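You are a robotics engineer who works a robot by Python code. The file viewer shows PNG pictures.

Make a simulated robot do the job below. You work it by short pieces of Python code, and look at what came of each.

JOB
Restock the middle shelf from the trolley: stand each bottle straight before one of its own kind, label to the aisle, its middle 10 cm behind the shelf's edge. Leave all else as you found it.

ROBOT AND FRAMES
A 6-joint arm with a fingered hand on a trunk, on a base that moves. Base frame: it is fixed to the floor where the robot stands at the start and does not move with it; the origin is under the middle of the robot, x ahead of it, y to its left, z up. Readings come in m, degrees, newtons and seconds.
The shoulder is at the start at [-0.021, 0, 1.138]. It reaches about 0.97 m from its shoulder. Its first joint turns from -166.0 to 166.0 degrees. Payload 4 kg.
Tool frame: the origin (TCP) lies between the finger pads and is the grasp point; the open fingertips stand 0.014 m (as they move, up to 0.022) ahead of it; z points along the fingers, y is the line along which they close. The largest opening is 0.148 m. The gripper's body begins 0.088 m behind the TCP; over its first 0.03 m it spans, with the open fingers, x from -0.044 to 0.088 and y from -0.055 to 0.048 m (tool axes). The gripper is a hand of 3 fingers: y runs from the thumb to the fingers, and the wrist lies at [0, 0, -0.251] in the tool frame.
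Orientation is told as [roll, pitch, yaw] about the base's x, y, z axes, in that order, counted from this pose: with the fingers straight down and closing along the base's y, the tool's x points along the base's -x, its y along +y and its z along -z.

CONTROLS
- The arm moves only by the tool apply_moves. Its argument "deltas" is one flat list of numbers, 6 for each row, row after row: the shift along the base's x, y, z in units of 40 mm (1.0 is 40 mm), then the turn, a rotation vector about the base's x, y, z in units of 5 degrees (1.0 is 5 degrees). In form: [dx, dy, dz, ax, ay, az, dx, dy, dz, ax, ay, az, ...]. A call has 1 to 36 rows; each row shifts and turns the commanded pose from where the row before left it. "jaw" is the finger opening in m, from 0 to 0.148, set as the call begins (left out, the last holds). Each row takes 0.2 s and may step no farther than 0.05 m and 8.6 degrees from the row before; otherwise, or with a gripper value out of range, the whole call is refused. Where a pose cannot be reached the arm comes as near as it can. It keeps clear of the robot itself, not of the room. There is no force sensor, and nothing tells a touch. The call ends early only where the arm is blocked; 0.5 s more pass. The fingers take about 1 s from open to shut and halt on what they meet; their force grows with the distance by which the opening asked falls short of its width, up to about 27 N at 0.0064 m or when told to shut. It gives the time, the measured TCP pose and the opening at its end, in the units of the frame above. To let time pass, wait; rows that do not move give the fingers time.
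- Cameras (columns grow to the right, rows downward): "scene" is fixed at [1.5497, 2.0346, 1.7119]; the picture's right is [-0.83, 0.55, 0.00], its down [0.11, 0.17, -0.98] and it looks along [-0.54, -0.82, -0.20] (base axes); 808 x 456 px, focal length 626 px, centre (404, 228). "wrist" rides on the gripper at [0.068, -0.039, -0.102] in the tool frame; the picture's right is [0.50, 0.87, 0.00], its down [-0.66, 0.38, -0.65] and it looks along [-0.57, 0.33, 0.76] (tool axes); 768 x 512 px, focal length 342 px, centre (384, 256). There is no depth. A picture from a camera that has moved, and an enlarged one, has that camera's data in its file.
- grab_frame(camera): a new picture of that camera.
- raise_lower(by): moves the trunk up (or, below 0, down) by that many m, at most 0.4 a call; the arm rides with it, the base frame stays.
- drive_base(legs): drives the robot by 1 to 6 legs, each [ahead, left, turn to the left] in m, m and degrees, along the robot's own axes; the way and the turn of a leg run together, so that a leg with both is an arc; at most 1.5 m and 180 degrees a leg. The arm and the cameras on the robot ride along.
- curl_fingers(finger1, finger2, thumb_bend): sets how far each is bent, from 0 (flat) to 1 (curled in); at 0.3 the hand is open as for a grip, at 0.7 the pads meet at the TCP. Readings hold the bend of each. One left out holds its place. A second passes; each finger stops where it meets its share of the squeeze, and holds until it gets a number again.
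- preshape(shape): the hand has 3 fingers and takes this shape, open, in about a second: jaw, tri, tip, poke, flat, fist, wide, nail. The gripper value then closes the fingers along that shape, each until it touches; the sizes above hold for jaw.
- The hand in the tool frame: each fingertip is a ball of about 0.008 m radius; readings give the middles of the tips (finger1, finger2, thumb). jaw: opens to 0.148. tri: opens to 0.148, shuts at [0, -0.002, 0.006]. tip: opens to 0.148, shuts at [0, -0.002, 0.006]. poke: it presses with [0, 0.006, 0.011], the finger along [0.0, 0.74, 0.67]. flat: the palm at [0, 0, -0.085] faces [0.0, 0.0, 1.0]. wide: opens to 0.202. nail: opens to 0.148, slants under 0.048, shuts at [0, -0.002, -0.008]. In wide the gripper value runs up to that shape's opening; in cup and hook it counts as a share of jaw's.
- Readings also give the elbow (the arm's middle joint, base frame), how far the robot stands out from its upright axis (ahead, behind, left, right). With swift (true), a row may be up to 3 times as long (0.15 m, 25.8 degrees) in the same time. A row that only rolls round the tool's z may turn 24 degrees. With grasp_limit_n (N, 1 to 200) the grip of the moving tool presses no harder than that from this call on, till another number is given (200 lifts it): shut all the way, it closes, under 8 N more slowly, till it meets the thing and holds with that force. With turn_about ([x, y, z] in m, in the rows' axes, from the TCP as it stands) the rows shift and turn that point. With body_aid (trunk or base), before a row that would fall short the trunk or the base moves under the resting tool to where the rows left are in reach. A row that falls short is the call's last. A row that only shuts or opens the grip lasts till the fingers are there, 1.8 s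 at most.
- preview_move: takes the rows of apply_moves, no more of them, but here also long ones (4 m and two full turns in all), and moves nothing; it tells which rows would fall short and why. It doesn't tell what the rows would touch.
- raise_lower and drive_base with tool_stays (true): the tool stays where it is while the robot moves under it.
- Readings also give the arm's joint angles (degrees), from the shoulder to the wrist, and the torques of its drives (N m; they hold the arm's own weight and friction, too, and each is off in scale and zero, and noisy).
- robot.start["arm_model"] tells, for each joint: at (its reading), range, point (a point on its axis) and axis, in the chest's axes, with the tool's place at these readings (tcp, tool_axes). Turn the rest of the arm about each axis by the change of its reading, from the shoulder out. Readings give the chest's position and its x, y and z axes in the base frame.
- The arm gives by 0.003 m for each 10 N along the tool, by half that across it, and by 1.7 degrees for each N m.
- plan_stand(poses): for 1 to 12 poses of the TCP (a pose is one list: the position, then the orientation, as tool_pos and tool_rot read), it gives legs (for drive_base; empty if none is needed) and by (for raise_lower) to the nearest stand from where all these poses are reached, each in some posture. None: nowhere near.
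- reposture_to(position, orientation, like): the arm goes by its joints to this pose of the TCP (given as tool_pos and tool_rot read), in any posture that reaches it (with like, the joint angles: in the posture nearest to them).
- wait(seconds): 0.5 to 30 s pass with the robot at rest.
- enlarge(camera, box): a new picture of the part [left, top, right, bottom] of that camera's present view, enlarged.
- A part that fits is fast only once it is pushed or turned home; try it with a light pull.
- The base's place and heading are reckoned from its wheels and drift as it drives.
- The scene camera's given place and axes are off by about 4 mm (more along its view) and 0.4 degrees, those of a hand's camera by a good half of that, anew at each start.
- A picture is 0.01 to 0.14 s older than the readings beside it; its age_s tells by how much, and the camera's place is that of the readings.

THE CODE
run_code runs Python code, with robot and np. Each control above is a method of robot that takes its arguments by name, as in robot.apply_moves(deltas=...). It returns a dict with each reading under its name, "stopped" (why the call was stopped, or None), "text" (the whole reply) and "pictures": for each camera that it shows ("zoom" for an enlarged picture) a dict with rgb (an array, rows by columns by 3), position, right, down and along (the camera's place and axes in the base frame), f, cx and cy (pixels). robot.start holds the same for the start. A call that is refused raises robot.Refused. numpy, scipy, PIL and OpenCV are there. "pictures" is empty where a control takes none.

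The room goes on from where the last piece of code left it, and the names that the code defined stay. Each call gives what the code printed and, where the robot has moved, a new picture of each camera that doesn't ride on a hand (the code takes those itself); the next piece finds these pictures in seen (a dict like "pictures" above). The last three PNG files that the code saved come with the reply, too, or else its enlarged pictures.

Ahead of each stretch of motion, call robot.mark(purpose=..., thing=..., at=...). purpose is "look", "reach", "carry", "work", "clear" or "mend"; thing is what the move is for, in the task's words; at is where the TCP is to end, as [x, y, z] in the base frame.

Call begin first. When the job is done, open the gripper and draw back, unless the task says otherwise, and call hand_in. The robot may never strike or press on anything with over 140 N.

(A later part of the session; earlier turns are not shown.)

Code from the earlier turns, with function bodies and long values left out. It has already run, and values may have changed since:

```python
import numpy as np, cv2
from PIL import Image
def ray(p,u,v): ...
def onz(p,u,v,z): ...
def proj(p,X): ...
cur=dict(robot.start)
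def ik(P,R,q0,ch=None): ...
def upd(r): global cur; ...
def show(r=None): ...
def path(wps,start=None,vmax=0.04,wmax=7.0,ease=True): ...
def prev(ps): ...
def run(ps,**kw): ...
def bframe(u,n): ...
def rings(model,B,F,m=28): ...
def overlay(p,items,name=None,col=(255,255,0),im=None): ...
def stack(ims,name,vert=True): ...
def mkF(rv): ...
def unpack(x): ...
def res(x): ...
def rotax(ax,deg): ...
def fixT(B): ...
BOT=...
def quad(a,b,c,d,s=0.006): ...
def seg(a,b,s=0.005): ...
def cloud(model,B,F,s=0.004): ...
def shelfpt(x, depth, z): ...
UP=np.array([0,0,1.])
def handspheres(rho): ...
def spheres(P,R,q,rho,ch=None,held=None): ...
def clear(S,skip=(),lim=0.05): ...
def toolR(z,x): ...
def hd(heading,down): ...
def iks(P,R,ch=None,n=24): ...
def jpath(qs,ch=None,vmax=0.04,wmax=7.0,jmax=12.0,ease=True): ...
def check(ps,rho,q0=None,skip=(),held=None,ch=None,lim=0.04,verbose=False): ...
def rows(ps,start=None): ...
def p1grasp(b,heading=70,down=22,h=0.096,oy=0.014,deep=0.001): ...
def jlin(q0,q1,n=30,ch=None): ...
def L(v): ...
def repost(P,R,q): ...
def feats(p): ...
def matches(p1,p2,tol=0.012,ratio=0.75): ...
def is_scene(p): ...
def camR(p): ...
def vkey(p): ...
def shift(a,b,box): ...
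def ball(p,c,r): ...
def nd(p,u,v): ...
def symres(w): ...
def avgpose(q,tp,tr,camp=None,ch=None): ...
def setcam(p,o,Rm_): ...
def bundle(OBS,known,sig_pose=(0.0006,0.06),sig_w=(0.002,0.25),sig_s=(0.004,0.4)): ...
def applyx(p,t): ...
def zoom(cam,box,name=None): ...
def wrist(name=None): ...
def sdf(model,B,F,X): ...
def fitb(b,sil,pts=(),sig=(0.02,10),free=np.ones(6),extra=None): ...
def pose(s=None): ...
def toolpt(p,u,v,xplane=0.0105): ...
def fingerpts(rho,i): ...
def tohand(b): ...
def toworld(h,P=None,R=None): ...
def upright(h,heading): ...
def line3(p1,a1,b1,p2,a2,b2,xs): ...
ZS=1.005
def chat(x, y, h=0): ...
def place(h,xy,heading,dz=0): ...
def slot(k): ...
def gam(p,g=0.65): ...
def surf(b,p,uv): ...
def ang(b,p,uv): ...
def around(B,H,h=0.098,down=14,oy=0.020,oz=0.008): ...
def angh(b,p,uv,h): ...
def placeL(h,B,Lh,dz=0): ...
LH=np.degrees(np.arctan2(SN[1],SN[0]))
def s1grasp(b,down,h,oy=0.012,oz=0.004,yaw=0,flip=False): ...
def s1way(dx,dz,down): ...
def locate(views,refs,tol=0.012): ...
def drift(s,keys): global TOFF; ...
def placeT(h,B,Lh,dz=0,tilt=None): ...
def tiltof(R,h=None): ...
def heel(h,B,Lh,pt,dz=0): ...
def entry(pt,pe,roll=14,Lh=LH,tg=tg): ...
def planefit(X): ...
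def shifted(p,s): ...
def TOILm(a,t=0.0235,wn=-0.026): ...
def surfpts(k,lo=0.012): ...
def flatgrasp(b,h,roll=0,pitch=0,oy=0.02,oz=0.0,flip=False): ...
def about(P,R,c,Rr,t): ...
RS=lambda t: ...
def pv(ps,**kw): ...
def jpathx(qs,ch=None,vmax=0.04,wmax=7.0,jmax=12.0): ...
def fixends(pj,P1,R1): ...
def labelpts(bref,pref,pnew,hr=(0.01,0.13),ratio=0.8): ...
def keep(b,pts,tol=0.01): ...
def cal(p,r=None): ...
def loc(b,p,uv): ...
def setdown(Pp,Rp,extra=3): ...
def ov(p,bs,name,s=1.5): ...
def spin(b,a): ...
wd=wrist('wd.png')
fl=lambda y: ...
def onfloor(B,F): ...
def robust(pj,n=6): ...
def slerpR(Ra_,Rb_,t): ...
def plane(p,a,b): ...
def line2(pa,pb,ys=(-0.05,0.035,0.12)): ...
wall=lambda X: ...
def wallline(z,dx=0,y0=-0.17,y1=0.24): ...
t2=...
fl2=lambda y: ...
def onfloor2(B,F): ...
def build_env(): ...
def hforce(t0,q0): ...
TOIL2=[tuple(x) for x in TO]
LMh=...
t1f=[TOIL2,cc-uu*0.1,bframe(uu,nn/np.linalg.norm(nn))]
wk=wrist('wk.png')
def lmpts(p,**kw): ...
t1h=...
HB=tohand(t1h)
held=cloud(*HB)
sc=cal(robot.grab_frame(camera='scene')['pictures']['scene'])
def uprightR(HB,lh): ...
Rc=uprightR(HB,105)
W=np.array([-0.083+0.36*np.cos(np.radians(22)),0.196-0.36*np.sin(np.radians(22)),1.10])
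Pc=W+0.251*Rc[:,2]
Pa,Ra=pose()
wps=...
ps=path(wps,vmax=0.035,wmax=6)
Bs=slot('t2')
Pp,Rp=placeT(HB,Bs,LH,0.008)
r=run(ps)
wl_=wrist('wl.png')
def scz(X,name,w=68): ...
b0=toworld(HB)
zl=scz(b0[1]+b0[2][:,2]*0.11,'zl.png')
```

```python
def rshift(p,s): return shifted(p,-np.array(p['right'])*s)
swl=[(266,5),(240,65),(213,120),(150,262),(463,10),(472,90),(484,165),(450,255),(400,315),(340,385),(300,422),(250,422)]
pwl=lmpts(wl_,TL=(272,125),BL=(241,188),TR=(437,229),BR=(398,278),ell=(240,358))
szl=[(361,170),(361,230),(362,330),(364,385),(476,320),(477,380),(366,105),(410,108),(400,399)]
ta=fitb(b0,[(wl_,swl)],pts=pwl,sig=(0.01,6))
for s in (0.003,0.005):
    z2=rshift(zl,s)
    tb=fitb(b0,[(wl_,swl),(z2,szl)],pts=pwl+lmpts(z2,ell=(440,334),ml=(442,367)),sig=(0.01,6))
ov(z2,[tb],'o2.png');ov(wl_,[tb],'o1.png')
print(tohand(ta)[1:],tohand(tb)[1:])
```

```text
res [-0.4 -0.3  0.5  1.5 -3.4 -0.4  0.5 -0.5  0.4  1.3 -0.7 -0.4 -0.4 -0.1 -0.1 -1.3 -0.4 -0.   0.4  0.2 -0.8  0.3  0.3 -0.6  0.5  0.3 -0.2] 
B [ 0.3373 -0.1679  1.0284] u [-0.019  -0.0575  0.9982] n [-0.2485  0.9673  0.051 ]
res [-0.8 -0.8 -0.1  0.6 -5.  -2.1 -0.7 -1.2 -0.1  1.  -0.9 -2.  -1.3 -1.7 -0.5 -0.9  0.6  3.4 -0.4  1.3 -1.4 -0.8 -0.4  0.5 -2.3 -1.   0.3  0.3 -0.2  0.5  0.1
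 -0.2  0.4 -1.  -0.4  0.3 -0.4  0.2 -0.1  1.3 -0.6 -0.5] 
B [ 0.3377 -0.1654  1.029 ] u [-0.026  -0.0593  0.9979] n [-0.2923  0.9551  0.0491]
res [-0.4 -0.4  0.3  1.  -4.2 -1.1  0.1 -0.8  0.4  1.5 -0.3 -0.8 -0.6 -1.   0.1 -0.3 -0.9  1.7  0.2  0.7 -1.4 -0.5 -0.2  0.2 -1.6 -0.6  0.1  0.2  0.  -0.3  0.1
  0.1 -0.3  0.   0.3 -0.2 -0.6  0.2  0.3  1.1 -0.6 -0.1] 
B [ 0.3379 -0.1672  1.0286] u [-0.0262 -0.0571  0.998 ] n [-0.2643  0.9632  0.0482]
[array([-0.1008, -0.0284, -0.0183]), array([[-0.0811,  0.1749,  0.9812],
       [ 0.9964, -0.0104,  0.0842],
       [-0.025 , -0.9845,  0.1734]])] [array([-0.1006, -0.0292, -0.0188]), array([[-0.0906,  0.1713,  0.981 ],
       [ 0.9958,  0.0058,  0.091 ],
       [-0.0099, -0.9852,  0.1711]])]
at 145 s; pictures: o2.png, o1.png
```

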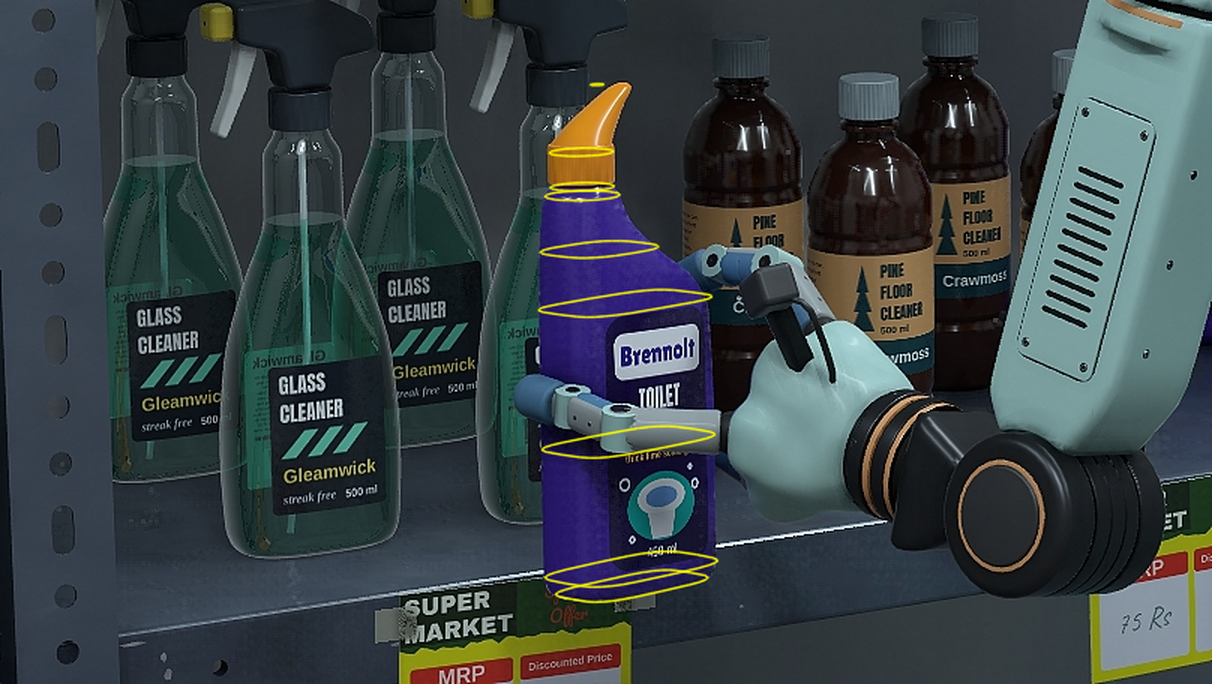

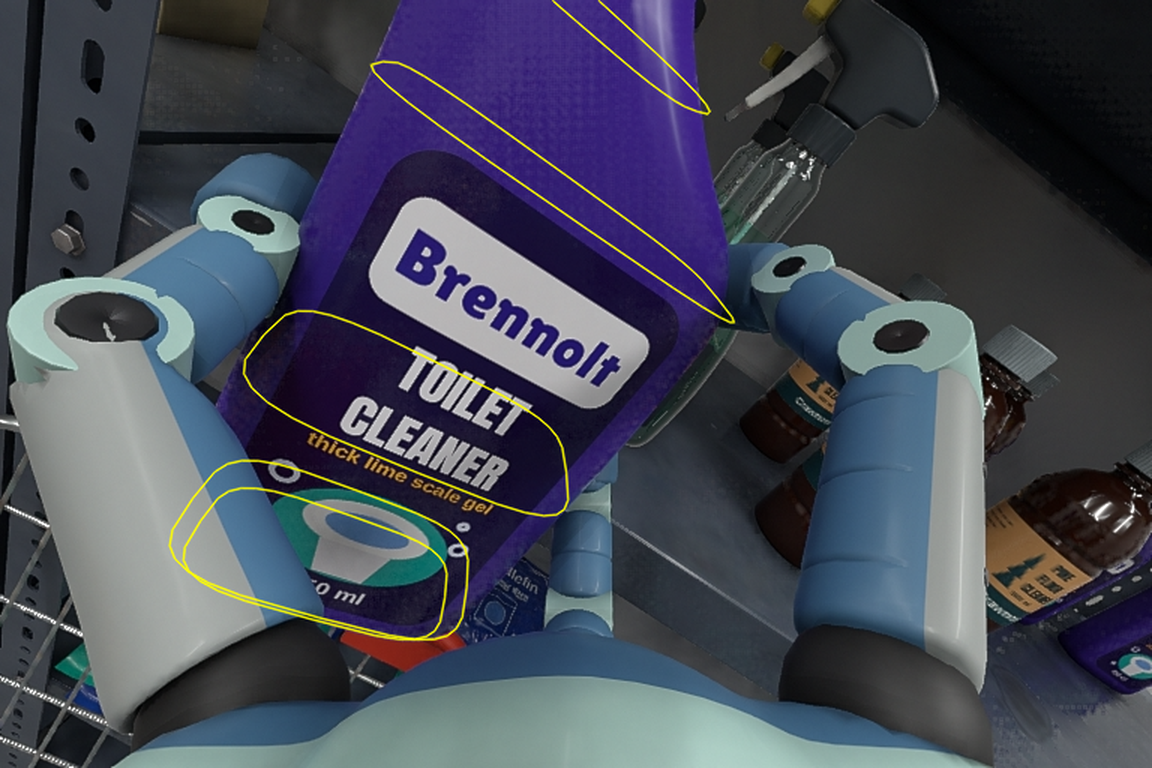

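```python
HB=tohand(tb);held=cloud(*HB);RH=[0.04,0.04,0.071]
for st in [(-0.19,0.30),(-0.20,0.28),(-0.21,0.30)]:
    ch=chat(*st);sh=np.array([st[0]-0.021,st[1],1.138]);print('stand',st)
    for k in ('t2','t1'):
        Pp,Rp=placeT(HB,slot(k),LH,0.008)
        for dy in (0,0.08,0.12):
            P=Pp+[0,dy,0];q,e=ik(P,Rp,[100,35,0,125,-20,-70,95],ch);print('  ',k,dy,P.round(3),np.linalg.norm(P-0.251*Rp[:,2]-sh).round(3),q.round(),round(e,1),list(clear(spheres(P,Rp,q,0.082,ch,held),lim=0.03).items()) if dy==0 else '')
    Pg,Rg=flatgrasp(t2,0.096,0,0,oy=0.026,oz=-0.002)
    print('   T2',np.linalg.norm(Pg-0.251*Rg[:,2]-sh).round(3),[q.round().tolist() for q in iks(Pg,Rg,ch)])
    q=iks(Pg,Rg,ch)[0];print(list(clear(spheres(Pg,Rg,q,0.082,ch),lim=0.05).items()))
```

```text
stand (-0.19, 0.3)
   t2 0 [-0.426 -0.365  1.118] 0.471 [116.  48.   0. 111. -23. -80. 100.] 0.0 [('held-shelf', 0.01)]
   t2 0.08 [-0.426 -0.285  1.118] 0.402 [121.  44.   0. 125. -27. -89.  97.] 0.0 
   t2 0.12 [-0.426 -0.245  1.118] 0.369 [124.  42.   0. 131. -30. -94.  95.] 0.0 
   t1 0 [-0.275 -0.371  1.118] 0.432 [ 97.  43.   0. 119.  -4. -82.  93.] 0.0 [('held-shelf', 0.01)]
   t1 0.08 [-0.275 -0.291  1.118] 0.354 [ 98.  39.   0. 134.  -5. -92.  92.] 0.0 
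   t1 0.12 [-0.275 -0.251  1.118] 0.316 [ 99.  37.   0. 141.  -6. -98.  92.] 0.0 
   T2 0.687 [[17.0, 85.0, 0.0, 49.0, -2.0, 39.0, 66.0]]
[('th-T2', -0.003), ('f1-floor', 0.007), ('f2-floor', 0.008), ('f2-T2', 0.01), ('th-floor', 0.011), ('f1-T2', 0.023)]
stand (-0.2, 0.28)
   t2 0 [-0.426 -0.365  1.118] 0.449 [115.  46.   0. 116. -22. -83.  99.] 0.0 [('held-shelf', 0.01)]
   t2 0.08 [-0.426 -0.285  1.118] 0.38 [121.  43.   0. 129. -27. -92.  96.] 0.0 
   t2 0.12 [-0.426 -0.245  1.118] 0.347 [124.  41.   0. 135. -31. -96.  94.] 0.0 
   t1 0 [-0.275 -0.371  1.118] 0.412 [ 96.  42.   0. 123.  -3. -84.  92.] 0.0 [('held-shelf', 0.01)]
   t1 0.08 [-0.275 -0.291  1.118] 0.333 [ 97.  38.   0. 137.  -4. -95.  92.] 0.0 
   t1 0.12 [-0.275 -0.251  1.118] 0.295 [  98.   37.    0.  144.   -5. -100.   92.] 0.0 
   T2 0.691 [[15.0, 86.0, 0.0, 47.0, -3.0, 40.0, 69.0]]
[('th-T2', -0.003), ('f1-floor', 0.007), ('f2-floor', 0.008), ('f2-T2', 0.01), ('th-floor', 0.011), ('f1-T2', 0.023)]
stand (-0.21, 0.3)
   t2 0 [-0.426 -0.365  1.118] 0.462 [113.  47.   0. 113. -20. -81.  99.] 0.0 [('held-shelf', 0.01)]
   t2 0.08 [-0.426 -0.285  1.118] 0.392 [118.  43.   0. 127. -25. -90.  96.] 0.0 
   t2 0.12 [-0.426 -0.245  1.118] 0.358 [121.  41.   0. 133. -28. -95.  94.] 0.0 
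   t1 0 [-0.275 -0.371  1.118] 0.43 [ 94.  43.   0. 119.  -1. -82.  92.] 0.0 [('held-shelf', 0.01)]
   t1 0.08 [-0.275 -0.291  1.118] 0.352 [ 95.  38.   0. 134.  -2. -92.  92.] 0.0 
   t1 0.12 [-0.275 -0.251  1.118] 0.313 [ 96.  37.   0. 141.  -3. -98.  92.] 0.0 
   T2 0.705 [[17.0, 89.0, 0.0, 39.0, -2.0, 45.0, 67.0]]
[('th-T2', -0.003), ('f1-floor', 0.007), ('f2-floor', 0.008), ('f2-T2', 0.01), ('th-floor', 0.011), ('f1-T2', 0.023)]
at 145 s; pictures: none, as the robot has not moved
```

```python
bx,by,bh=cur['robot x, y, heading']
Pp,Rp=placeT(HB,slot('t2'),LH,0.008)
robot.mark(purpose='carry',thing='toilet cleaner bottle',at=L(Pp))
r=upd(robot.drive_base(legs=[[-0.19-bx,0.30-by,0]]));show(r);print(cur['fingertips'])
wm=wrist('wm.png')
b0=toworld(HB);zm=scz(b0[1]+b0[2][:,2]*0.11,'zm.png');ov(rshift(zm,0.005),[b0],'o2.png')
ov(wm,[b0]+[BOT[k] for k in ('P1','P2','p1','p2','t1','t2','S2')],'o1.png')
```

```text
stopped None | pos [0.1874, -0.073, 1.132] rot [157.6, 82.3, -96.9] gap 0.0819 bend [0.54, 0.54, 0.41] q [21.7, 27.6, 0.0, 131.8, 53.2, -86.5, 77.2] base [-0.1916, 0.2997, 0.3] t 147.3
[[0.0299, 0.0251, 0.0049], [-0.0302, 0.0213, 0.0049], [0.0003, -0.0725, 0.0035]]
at 147 s; pictures: scene, zm.png, o2.png, o1.png
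```

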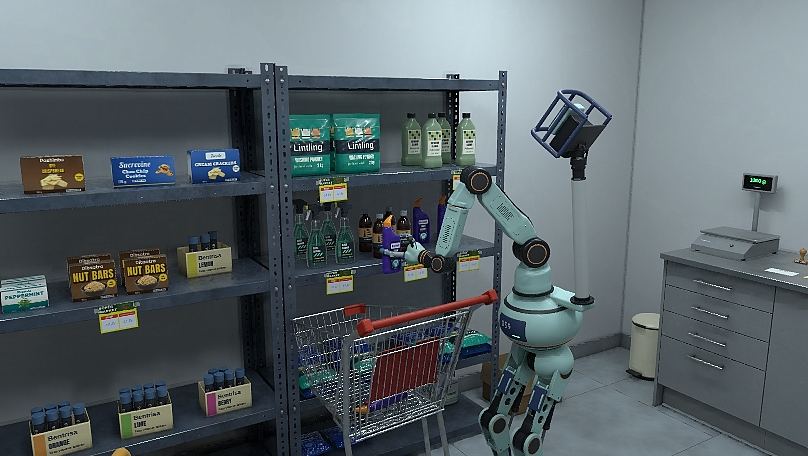

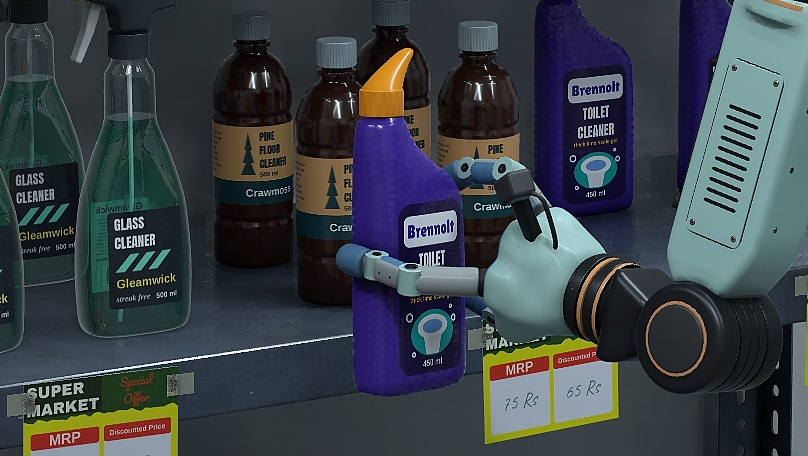

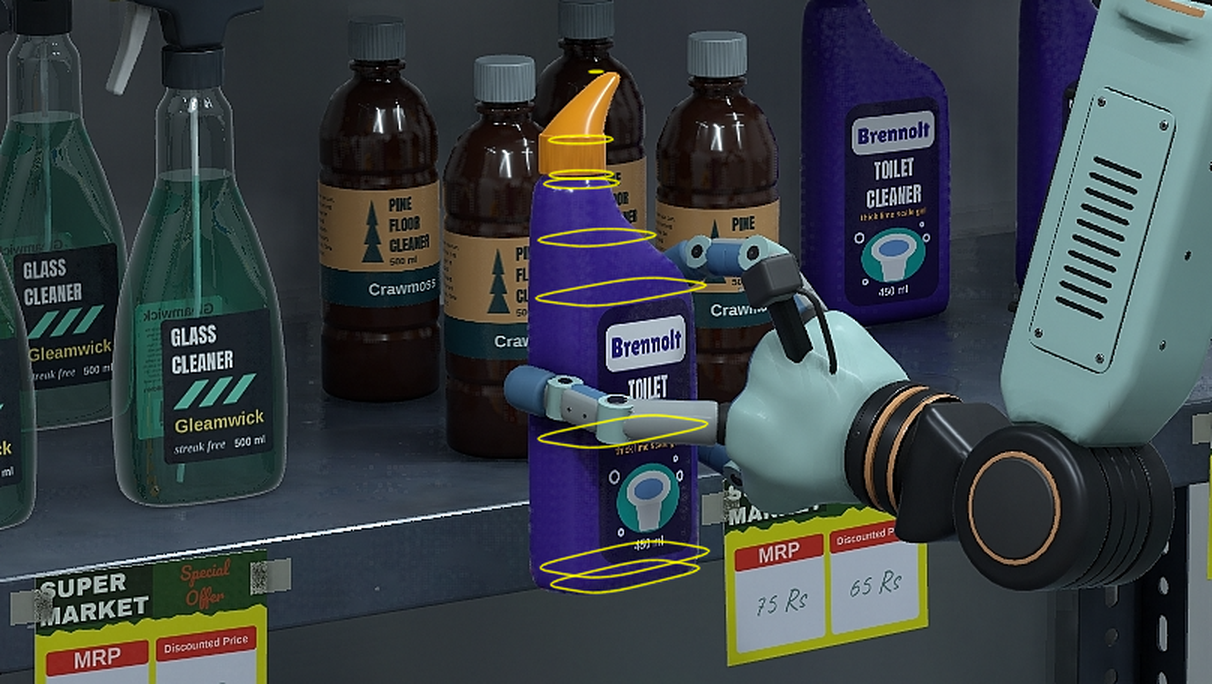

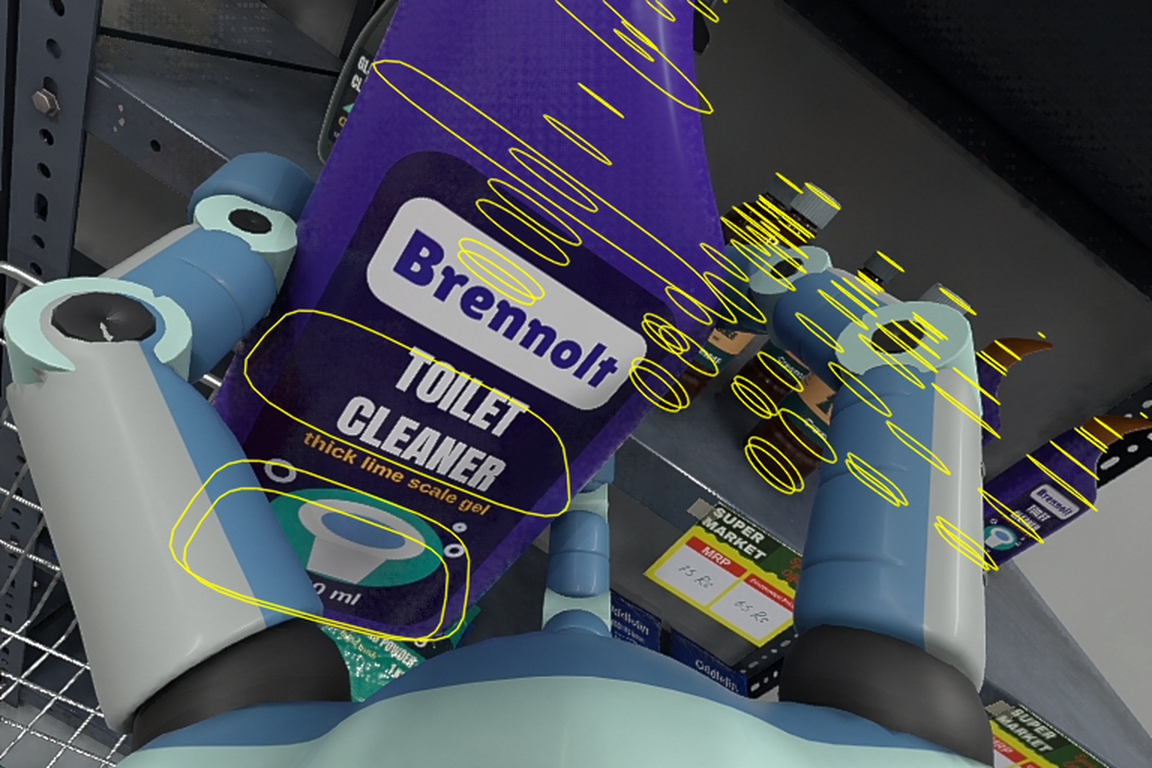

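```python
Pa,Ra=pose()
Pe=np.array([-0.33,-0.245,1.135]);Re=Rp
wps=[(np.array([0.03,-0.175,1.135]),slerpR(Ra,Re,0.45)),(np.array([-0.15,-0.232,1.135]),slerpR(Ra,Re,0.8)),(Pe,Re)]
ps=path(wps,vmax=0.04)
check(ps,RH,held=held,verbose=True,lim=0.06);t=pv(ps);print(t)
if t.startswith('every'):
    robot.mark(purpose='carry',thing='toilet cleaner bottle',at=L(Pp))
    r=run(ps);print(cur['fingertips'])
    wn=wrist('wn.png');b0=toworld(HB)
    im=overlay(wn,sum([rings(*b) for b in [b0,BOT['t1'],BOT['t2']]],[])+[np.array([shelfpt(x,0,ZS) for x in np.linspace(-0.55,-0.1,30)])])
    Image.fromarray(im).resize((1152,768),Image.LANCZOS).save('o1.png')
    zn=scz(b0[1]+b0[2][:,2]*0.11,'zn.png')
```

```text
0 [ 0.169 -0.088  1.133] [ 25.  27.   0. 133.  51. -87.  78.] 0.0 []
1 [ 0.137 -0.112  1.134] [ 30.  27.   0. 135.  48. -87.  80.] 0.0 []
2 [ 0.105 -0.135  1.134] [ 35.  27.   0. 137.  44. -88.  82.] 0.0 []
3 [ 0.07  -0.155  1.135] [ 41.  27.   0. 139.  40. -88.  84.] 0.0 []
4 [ 0.035 -0.173  1.135] [ 46.  27.   0. 140.  36. -89.  85.] 0.0 []
5 [-0.002 -0.189  1.135] [ 52.  28.   0. 142.  32. -90.  87.] 0.0 []
6 [-0.039 -0.203  1.135] [ 59.  28.   0. 143.  27. -91.  88.] 0.0 []
7 [-0.077 -0.216  1.135] [ 65.  29.   0. 144.  22. -92.  89.] 0.0 [('held-shelf', 0.053)]
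8 [-0.116 -0.226  1.135] [ 72.  30.   0. 144.  16. -93.  90.] 0.0 [('held-shelf', 0.043)]
9 [-0.155 -0.233  1.135] [ 79.  31.   0. 144.  11. -94.  91.] 0.0 [('held-shelf', 0.037)]
10 [-0.195 -0.237  1.135] [ 86.  31.   0. 144.   5. -95.  92.] 0.0 [('held-shelf', 0.033)]
11 [-0.234 -0.241  1.135] [ 93.  33.   0. 144.  -1. -96.  92.] 0.0 [('held-shelf', 0.03)]
12 [-0.274 -0.243  1.135] [100.  34.   0. 142.  -8. -96.  92.] 0.0 [('held-shelf', 0.029), ('held-tags', 0.048)]
13 [-0.314 -0.245  1.135] [106.  35.   0. 141. -13. -95.  93.] 0.0 [('held-shelf', 0.028), ('held-tags', 0.04)]
14 [-0.33  -0.245  1.135] [109.  36.   0. 140. -15. -95.  93.] 0.0 [('held-shelf', 0.028), ('held-tags', 0.039)]
15 rows; end q [108.8  35.6   0.  139.8 -15.5 -95.1  92.9] max joint step 7.1 ik err 0.0 [('held-shelf', (0.028, 13)), ('held-tags', (0.039, 14))]
every row is in reach
stopped None | pos [-0.3291, -0.2448, 1.1345] rot [152.8, 78.8, -119.4] gap 0.0815 bend [0.54, 0.54, 0.41] q [108.6, 35.5, 0.0, 139.9, -15.2, -95.2, 93.0] base [-0.1919, 0.2999, 0.3] t 150.8
[[0.0294, 0.0251, 0.0045], [-0.0321, 0.0208, 0.0051], [-0.0004, -0.0734, 0.003]]
at 151 s; pictures: scene, wn.png, o1.png, zn.png
```

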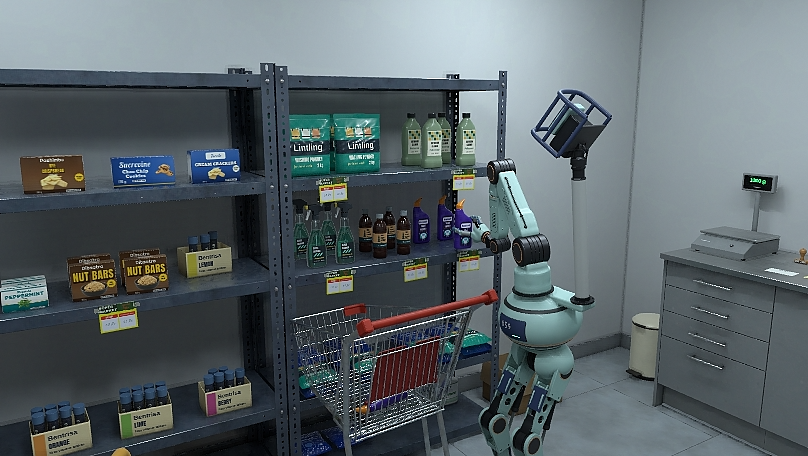

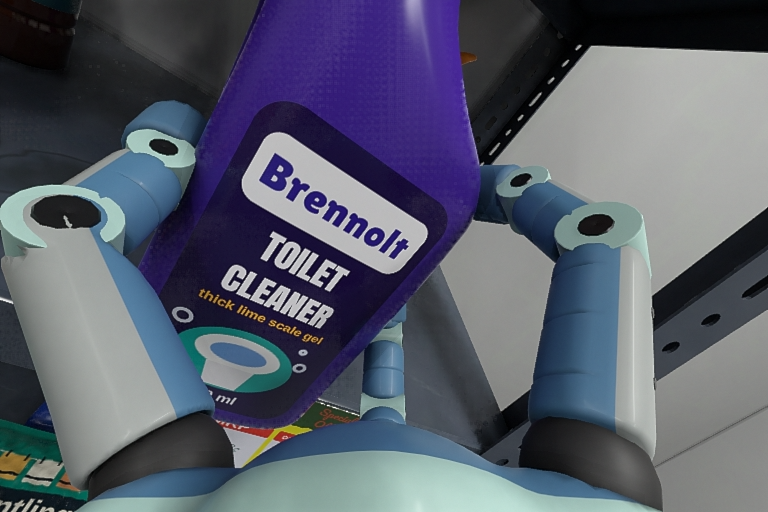

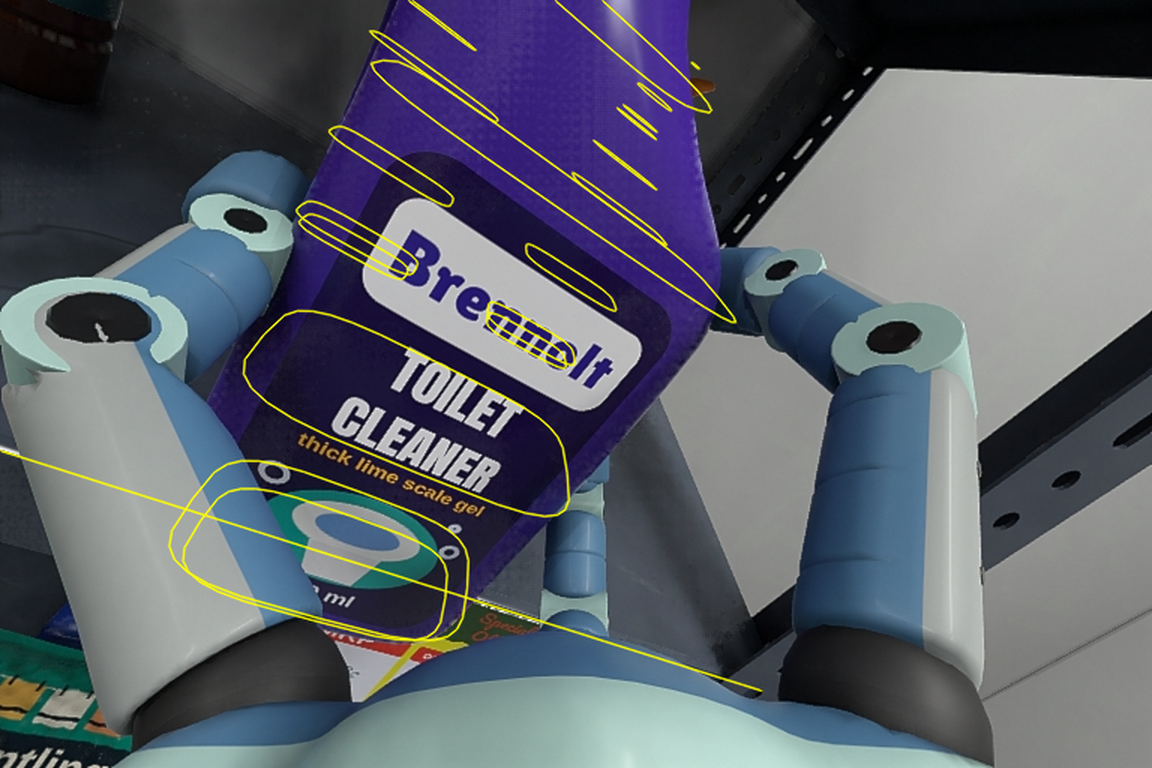

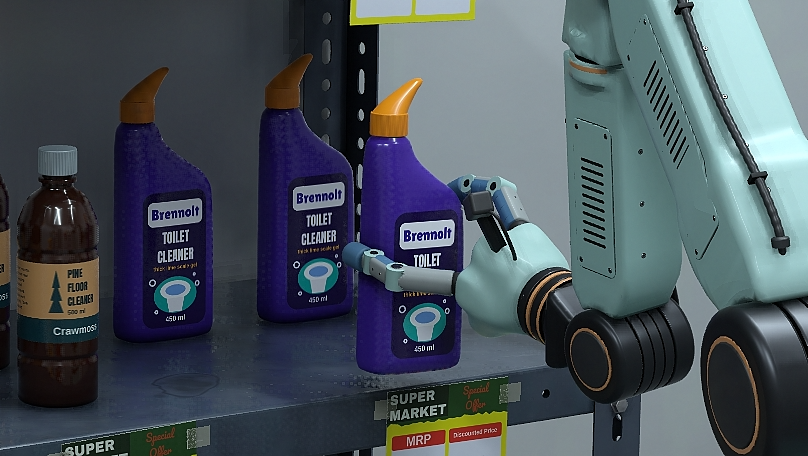

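```python
swn=[(261,5),(236,65),(209,120),(460,10),(467,90),(479,165),(445,255),(396,315),(335,387),(296,423),(250,422)]
pwn=lmpts(wn,TL=(268,126),BL=(237,189),TR=(433,231),BR=(394,280),ell=(235,359))
szn=[(365,160),(362,220),(358,320),(356,360),(462,330),(461,355),(370,122),(409,124),(390,374)]
ta=fitb(b0,[(wn,swn)],pts=pwn,sig=(0.01,6))
for s in (0.0,0.002,0.004):
    z2=rshift(zn,s);print(s)
    tb=fitb(b0,[(wn,swn),(z2,szn)],pts=pwn+lmpts(z2,ell=(424,323),ml=(424,348),TL=(400,222),TR=(455,218),BL=(399,251),BR=(454,246)),sig=(0.01,6))
zs1=zoom('scene',[405,190,475,250],'zs1.png')
```

```text
res [-0.2 -0.2  0.7 -2.5 -0.2  0.4 -1.   0.   0.9 -0.5 -0.4 -0.7  0.1 -0.2 -1.4 -0.  -0.   0.5  0.1 -1.2  0.7  0.1 -0.9  1.2 -0.4  0.1] 
B [-0.3094 -0.2464  1.0292] u [0.0081 0.0029 1.    ] n [ 0.0656  0.9978 -0.0035]
0.0
res [-0.1 -0.4  0.2 -4.8 -1.8 -0.3 -2.9 -1.3  0.3 -1.6 -5.2 -1.6 -2.8 -1.5  0.4  2.8  2.8 -0.8  2.7  0.2 -2.4 -0.3  0.8 -4.1 -0.4  0.6 -1.3  0.3  1.3 -1.5  0.3
  1.  -2.6  0.   0.5  2.3 -1.6 -1.   1.6 -1.  -1.  -2.1  1.7 -0.1 -0.2  0.7 -2.   0.1 -0.2  0.4  1.1 -0.6 -1.4] 
B [-0.3068 -0.242   1.0283] u [-0.014  -0.0015  0.9999] n [0.0125 0.9999 0.0016]
0.002
res [-0.  -0.1  0.7 -3.7 -0.8  0.3 -2.3 -0.8  0.9 -0.7 -1.5 -0.9 -2.  -0.8  1.6  1.5  2.  -0.1  2.   0.5 -2.5 -0.2  0.4 -3.4 -0.3  0.5 -1.1  0.5  0.4 -1.   0.5
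  0.2 -0.5 -0.3  0.4  2.3 -1.7 -0.7  1.8 -1.3 -0.7 -2.4  2.  -0.1 -0.3  0.5 -1.  -0.1 -0.   0.4  1.1 -0.8 -0.4] 
B [-0.3087 -0.2459  1.0283] u [-0.0007  0.0163  0.9999] n [ 0.0423  0.999  -0.0163]
0.004
res [ 0.3  0.1  0.9 -2.8  0.1  1.1 -1.6 -0.1  1.5 -0.  -0.7 -0.3 -1.2  0.1  2.7  0.1  0.5  0.4  1.5  0.8 -1.7 -0.1  0.1 -2.3 -0.1  0.1 -0.9  0.7 -0.6 -0.6  0.8
 -0.7  0.6  0.2 -0.3  2.4 -2.  -0.1  1.8 -1.5 -0.1 -2.1  1.7  0.  -0.4  0.4 -0.2  0.2 -0.3  0.6  1.  -1.   0.5] 
B [-0.3085 -0.2471  1.0282] u [-0.0023  0.0124  0.9999] n [ 0.0675  0.9976 -0.0122]
at 151 s; pictures: zs1.png
```

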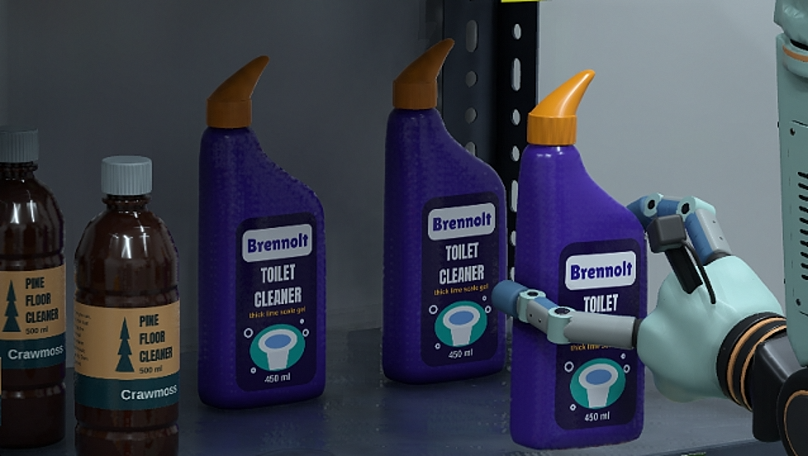

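```python
def crop(p,box,s,g=0.7):
    im=(255*(p['rgb'][box[1]:box[3],box[0]:box[2]]/255.)**g).astype(np.uint8)
    return Image.fromarray(im).resize((int((box[2]-box[0])*s),int((box[3]-box[1])*s)),Image.LANCZOS)
c1=crop(wm,(620,200,768,400),4);c2=crop(wd,(570,130,768,330),4)
o=Image.new('RGB',(c1.width+c2.width,800));o.paste(c1,(0,0));o.paste(c2,(c1.width,0));o.save('o1.png');print(c1.size)
```

```text
(592, 800)
at 151 s; pictures: o1.png
```

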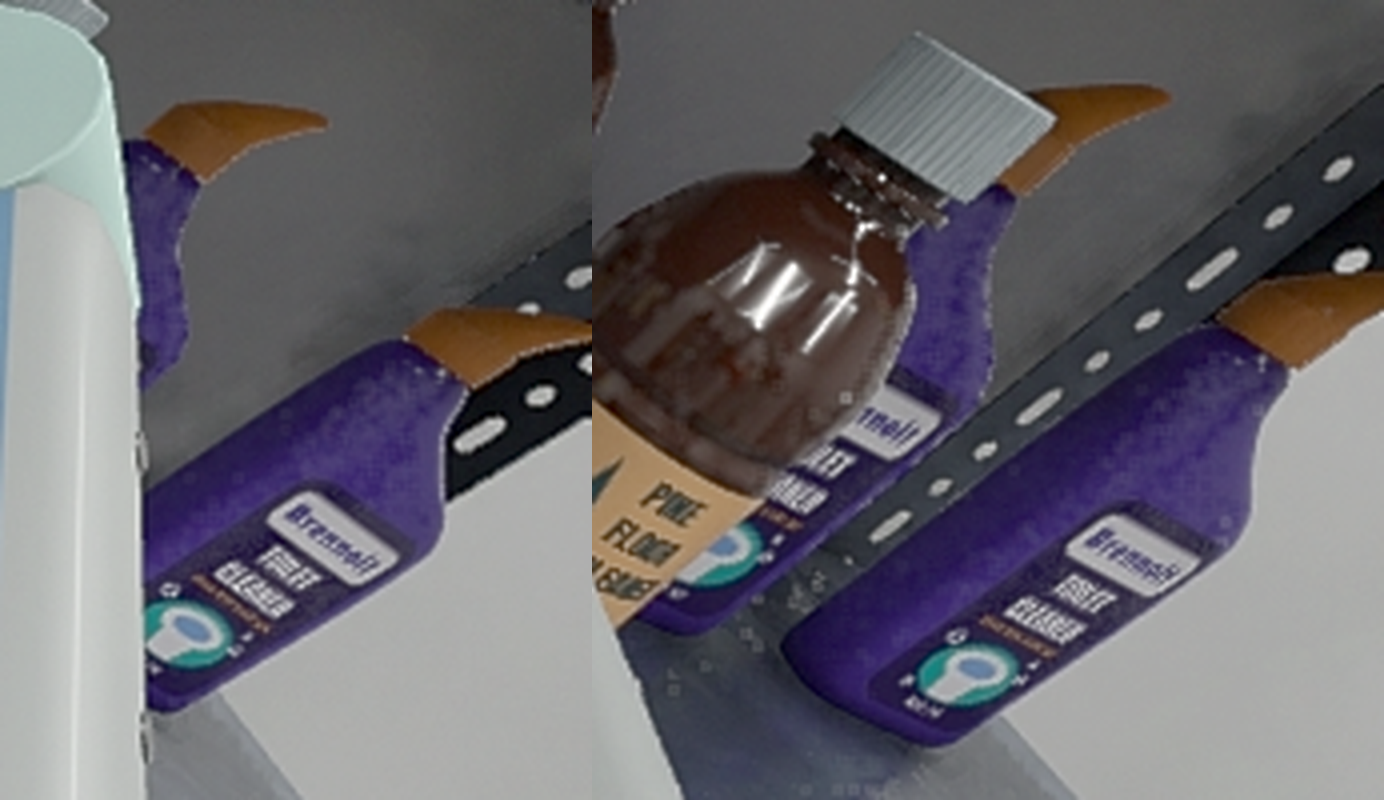

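```python
z4=rshift(zs1,0.004)
tipH=None
def T3(*obs):
    A=np.zeros((3,3));b=np.zeros(3)
    for p,uv in obs:
        o,d=ray(p,*uv);M=np.eye(3)-np.outer(d,d);A+=M;b+=M@o
    X=np.linalg.solve(A,b);return X,[round(1000*np.linalg.norm(np.cross(X-ray(p,*uv)[0],ray(p,*uv)[1])),1) for p,uv in obs]
m_=lambda x,y:(620+x/4,200+y/4);d_=lambda x,y:(570+(x-592)/4,130+y/4)
print('t2 box',T3((z4,(462,221)),(wm,m_(330,538))),T3((z4,(462,221)),(wd,d_(1132,556))))
print('t2 ell',T3((z4,(461,324)),(wm,m_(188,634))),T3((z4,(461,324)),(wd,d_(967,675))))
print('t2 tip',T3((z4,(452,41)),(wn,(476,57))))
print('t1 tip',T3((z4,(268,58)),(wm,m_(326,122))),T3((z4,(268,58)),(wd,d_(1170,97))))
print('t1 ell',T3((z4,(277,348)),(wd,d_(718,553))))
HBt=tohand(tb);X=T3((z4,(594,72)),(shifted(z4,np.zeros(3)),(594,72)))[0] if False else None
o,d=ray(z4,594,72);tt=((tb[1]-o)@tb[2][:,1])/(d@tb[2][:,1]);print('held tip local',(o+d*tt-tb[1])@tb[2])
for k in ('t1','t2'): print(k,BOT[k][1],[ (BOT[k][1]+BOT[k][2]@v).round(4) for v in ([-0.0013,0.023,0.1135],LMh['ell'])])
```

```text
t2 box (array([-0.4191, -0.5134,  1.1178]), [np.float64(1.3), np.float64(1.3)]) (array([-0.422 , -0.5158,  1.1147]), [np.float64(1.2), np.float64(1.2)])
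t2 ell (array([-0.4142, -0.5062,  1.0481]), [np.float64(1.8), np.float64(1.8)]) (array([-0.4201, -0.5135,  1.0428]), [np.float64(1.5), np.float64(1.5)])
t2 tip (array([-0.4148, -0.52  ,  1.2409]), [np.float64(0.2), np.float64(0.2)])
t1 tip (array([-0.2658, -0.5291,  1.241 ]), [np.float64(1.6), np.float64(1.6)]) (array([-0.276 , -0.5414,  1.2384]), [np.float64(0.4), np.float64(0.4)])
t1 ell (array([-0.2633, -0.5112,  1.0464]), [np.float64(0.2), np.float64(0.2)])
held tip local [ 0.0048 -0.      0.2349]
t1 [-0.262 -0.53   1.005] [array([-0.2597, -0.5071,  1.1185]), array([-0.2577, -0.5068,  1.0497])]
t2 [-0.413 -0.525  1.005] [array([-0.4107, -0.5021,  1.1185]), array([-0.4087, -0.5018,  1.0497])]
at 151 s; pictures: none, as the robot has not moved
```

```python
HB=tohand(tb);held=cloud(*HB)
Bs=slot('t2');Pp,Rp=placeT(HB,Bs,LH,0.008);print(Bs,Pp)
Pa,Ra=pose()
pin=path([(Pp+[0.022,0.05,0.008],Rp),(Pp,Rp)],vmax=0.03)
check(pin,RH,held=held,lim=0.06);t=pv(pin);print(t)
if t.startswith('every'):
    robot.mark(purpose='carry',thing='toilet cleaner bottle',at=L(Pp))
    r=run(pin);print(cur['fingertips'])
    wo=wrist('wo.png');b0=toworld(HB)
    zo=scz(b0[1]+b0[2][:,2]*0.11,'zo.png',w=55);ov(rshift(zo,0.004),[b0,BOT['t1'],BOT['t2']],'o2.png')
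```

```text
[-0.4066 -0.3647  1.005 ] [-0.4267 -0.3643  1.12  ]
7 rows; end q [116.1  47.6   0.  111.1 -24.6 -79.7 100.4] max joint step 5.3 ik err 0.0 [('held-shelf', (0.01, 6)), ('held-tags', (0.038, 0)), ('f2-shelf', (0.043, 6)), ('palm-shelf', (0.049, 6)), ('palm-posts', (0.053, 6))]
every row is in reach
stopped None | pos [-0.4274, -0.3654, 1.1181] rot [148.2, 79.4, -122.4] gap 0.0815 bend [0.54, 0.54, 0.41] q [116.1, 47.5, 0.0, 111.2, -24.6, -79.5, 100.1] base [-0.1919, 0.2999, 0.3] t 152.6
[[0.0294, 0.0251, 0.0045], [-0.0321, 0.0208, 0.0051], [-0.0004, -0.0734, 0.003]]
at 153 s; pictures: scene, wo.png, zo.png, o2.png
```

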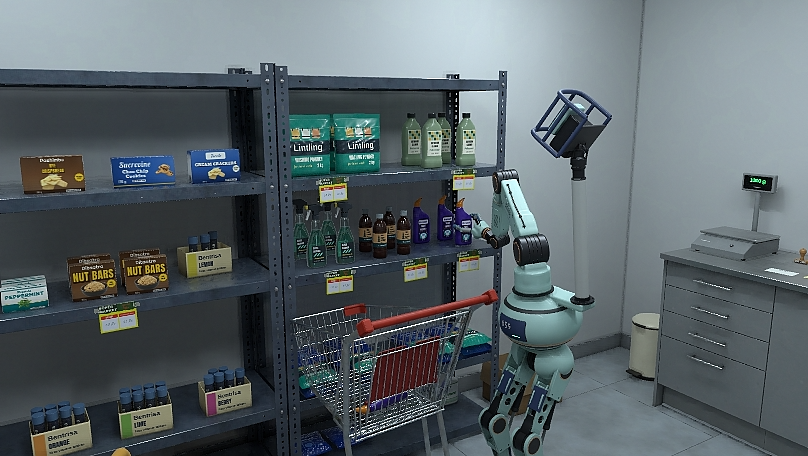

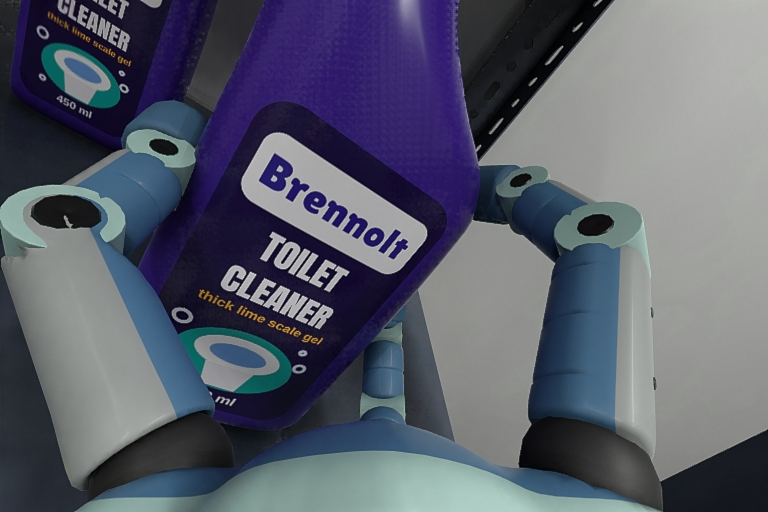

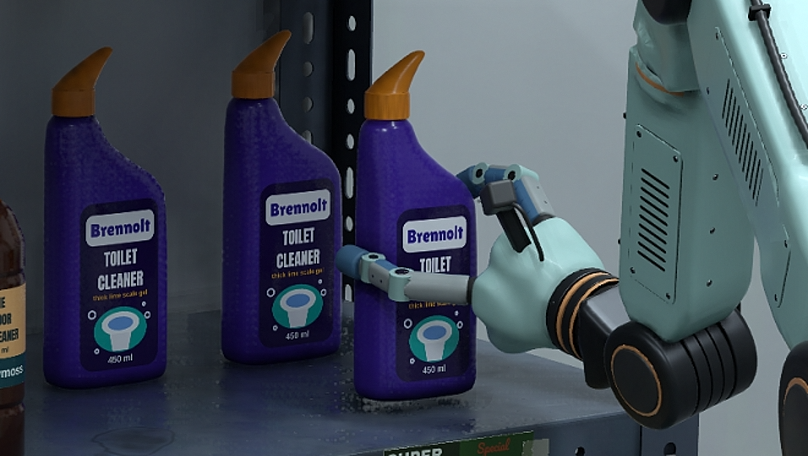

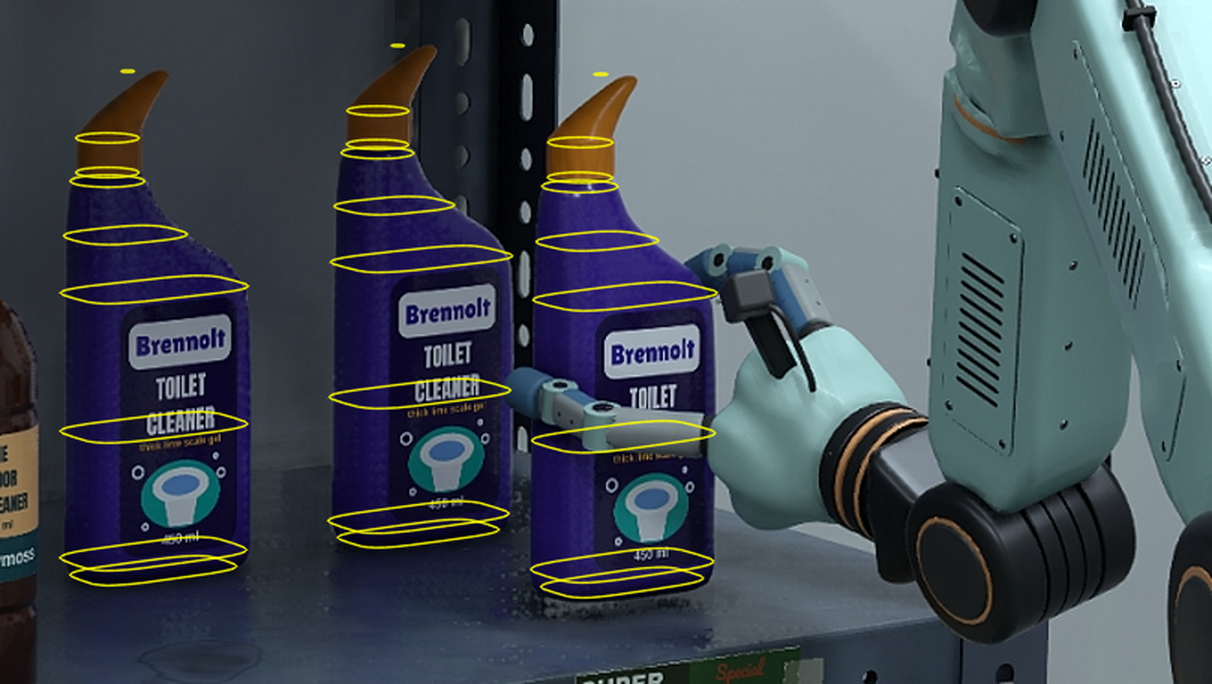

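```python
Pd,Rd=placeT(HB,Bs,LH,-0.002)
f=setdown(Pd,Rd)
wp_=wrist('wp.png')
if f>3.0:
    robot.mark(purpose='clear',thing='toilet cleaner bottle',at=L(pose()[0]+[0.03,0.11,0.01]))
    r=upd(robot.apply_moves(deltas=[0]*6,jaw=0.148));show(r)
    wq=wrist('wq.png');print(cur['fingertips'])
    zq=scz(b0[1]+b0[2][:,2]*0.11,'zq.png',w=55)
```

```text
stopped None | pos [-0.427, -0.3644, 1.1124] rot [150.6, 79.0, -120.0] gap 0.0816 bend [0.54, 0.54, 0.41] q [115.9, 48.6, 0.0, 111.0, -24.2, -80.7, 99.8] base [-0.1919, 0.2999, 0.3] t 153.5
shelf carries 9.5 N
stopped None | pos [-0.4266, -0.3629, 1.1107] rot [150.9, 79.3, -119.7] gap 0.1477 bend [0.3, 0.3, 0.3] q [115.9, 48.7, 0.0, 111.0, -24.2, -80.6, 100.0] base [-0.1919, 0.2999, 0.3] t 154.9
[[0.0712, 0.0408, 0.0061], [-0.0716, 0.0412, 0.0062], [-0.0005, -0.0833, 0.006]]
at 155 s; pictures: scene, wp.png, wq.png, zq.png
```

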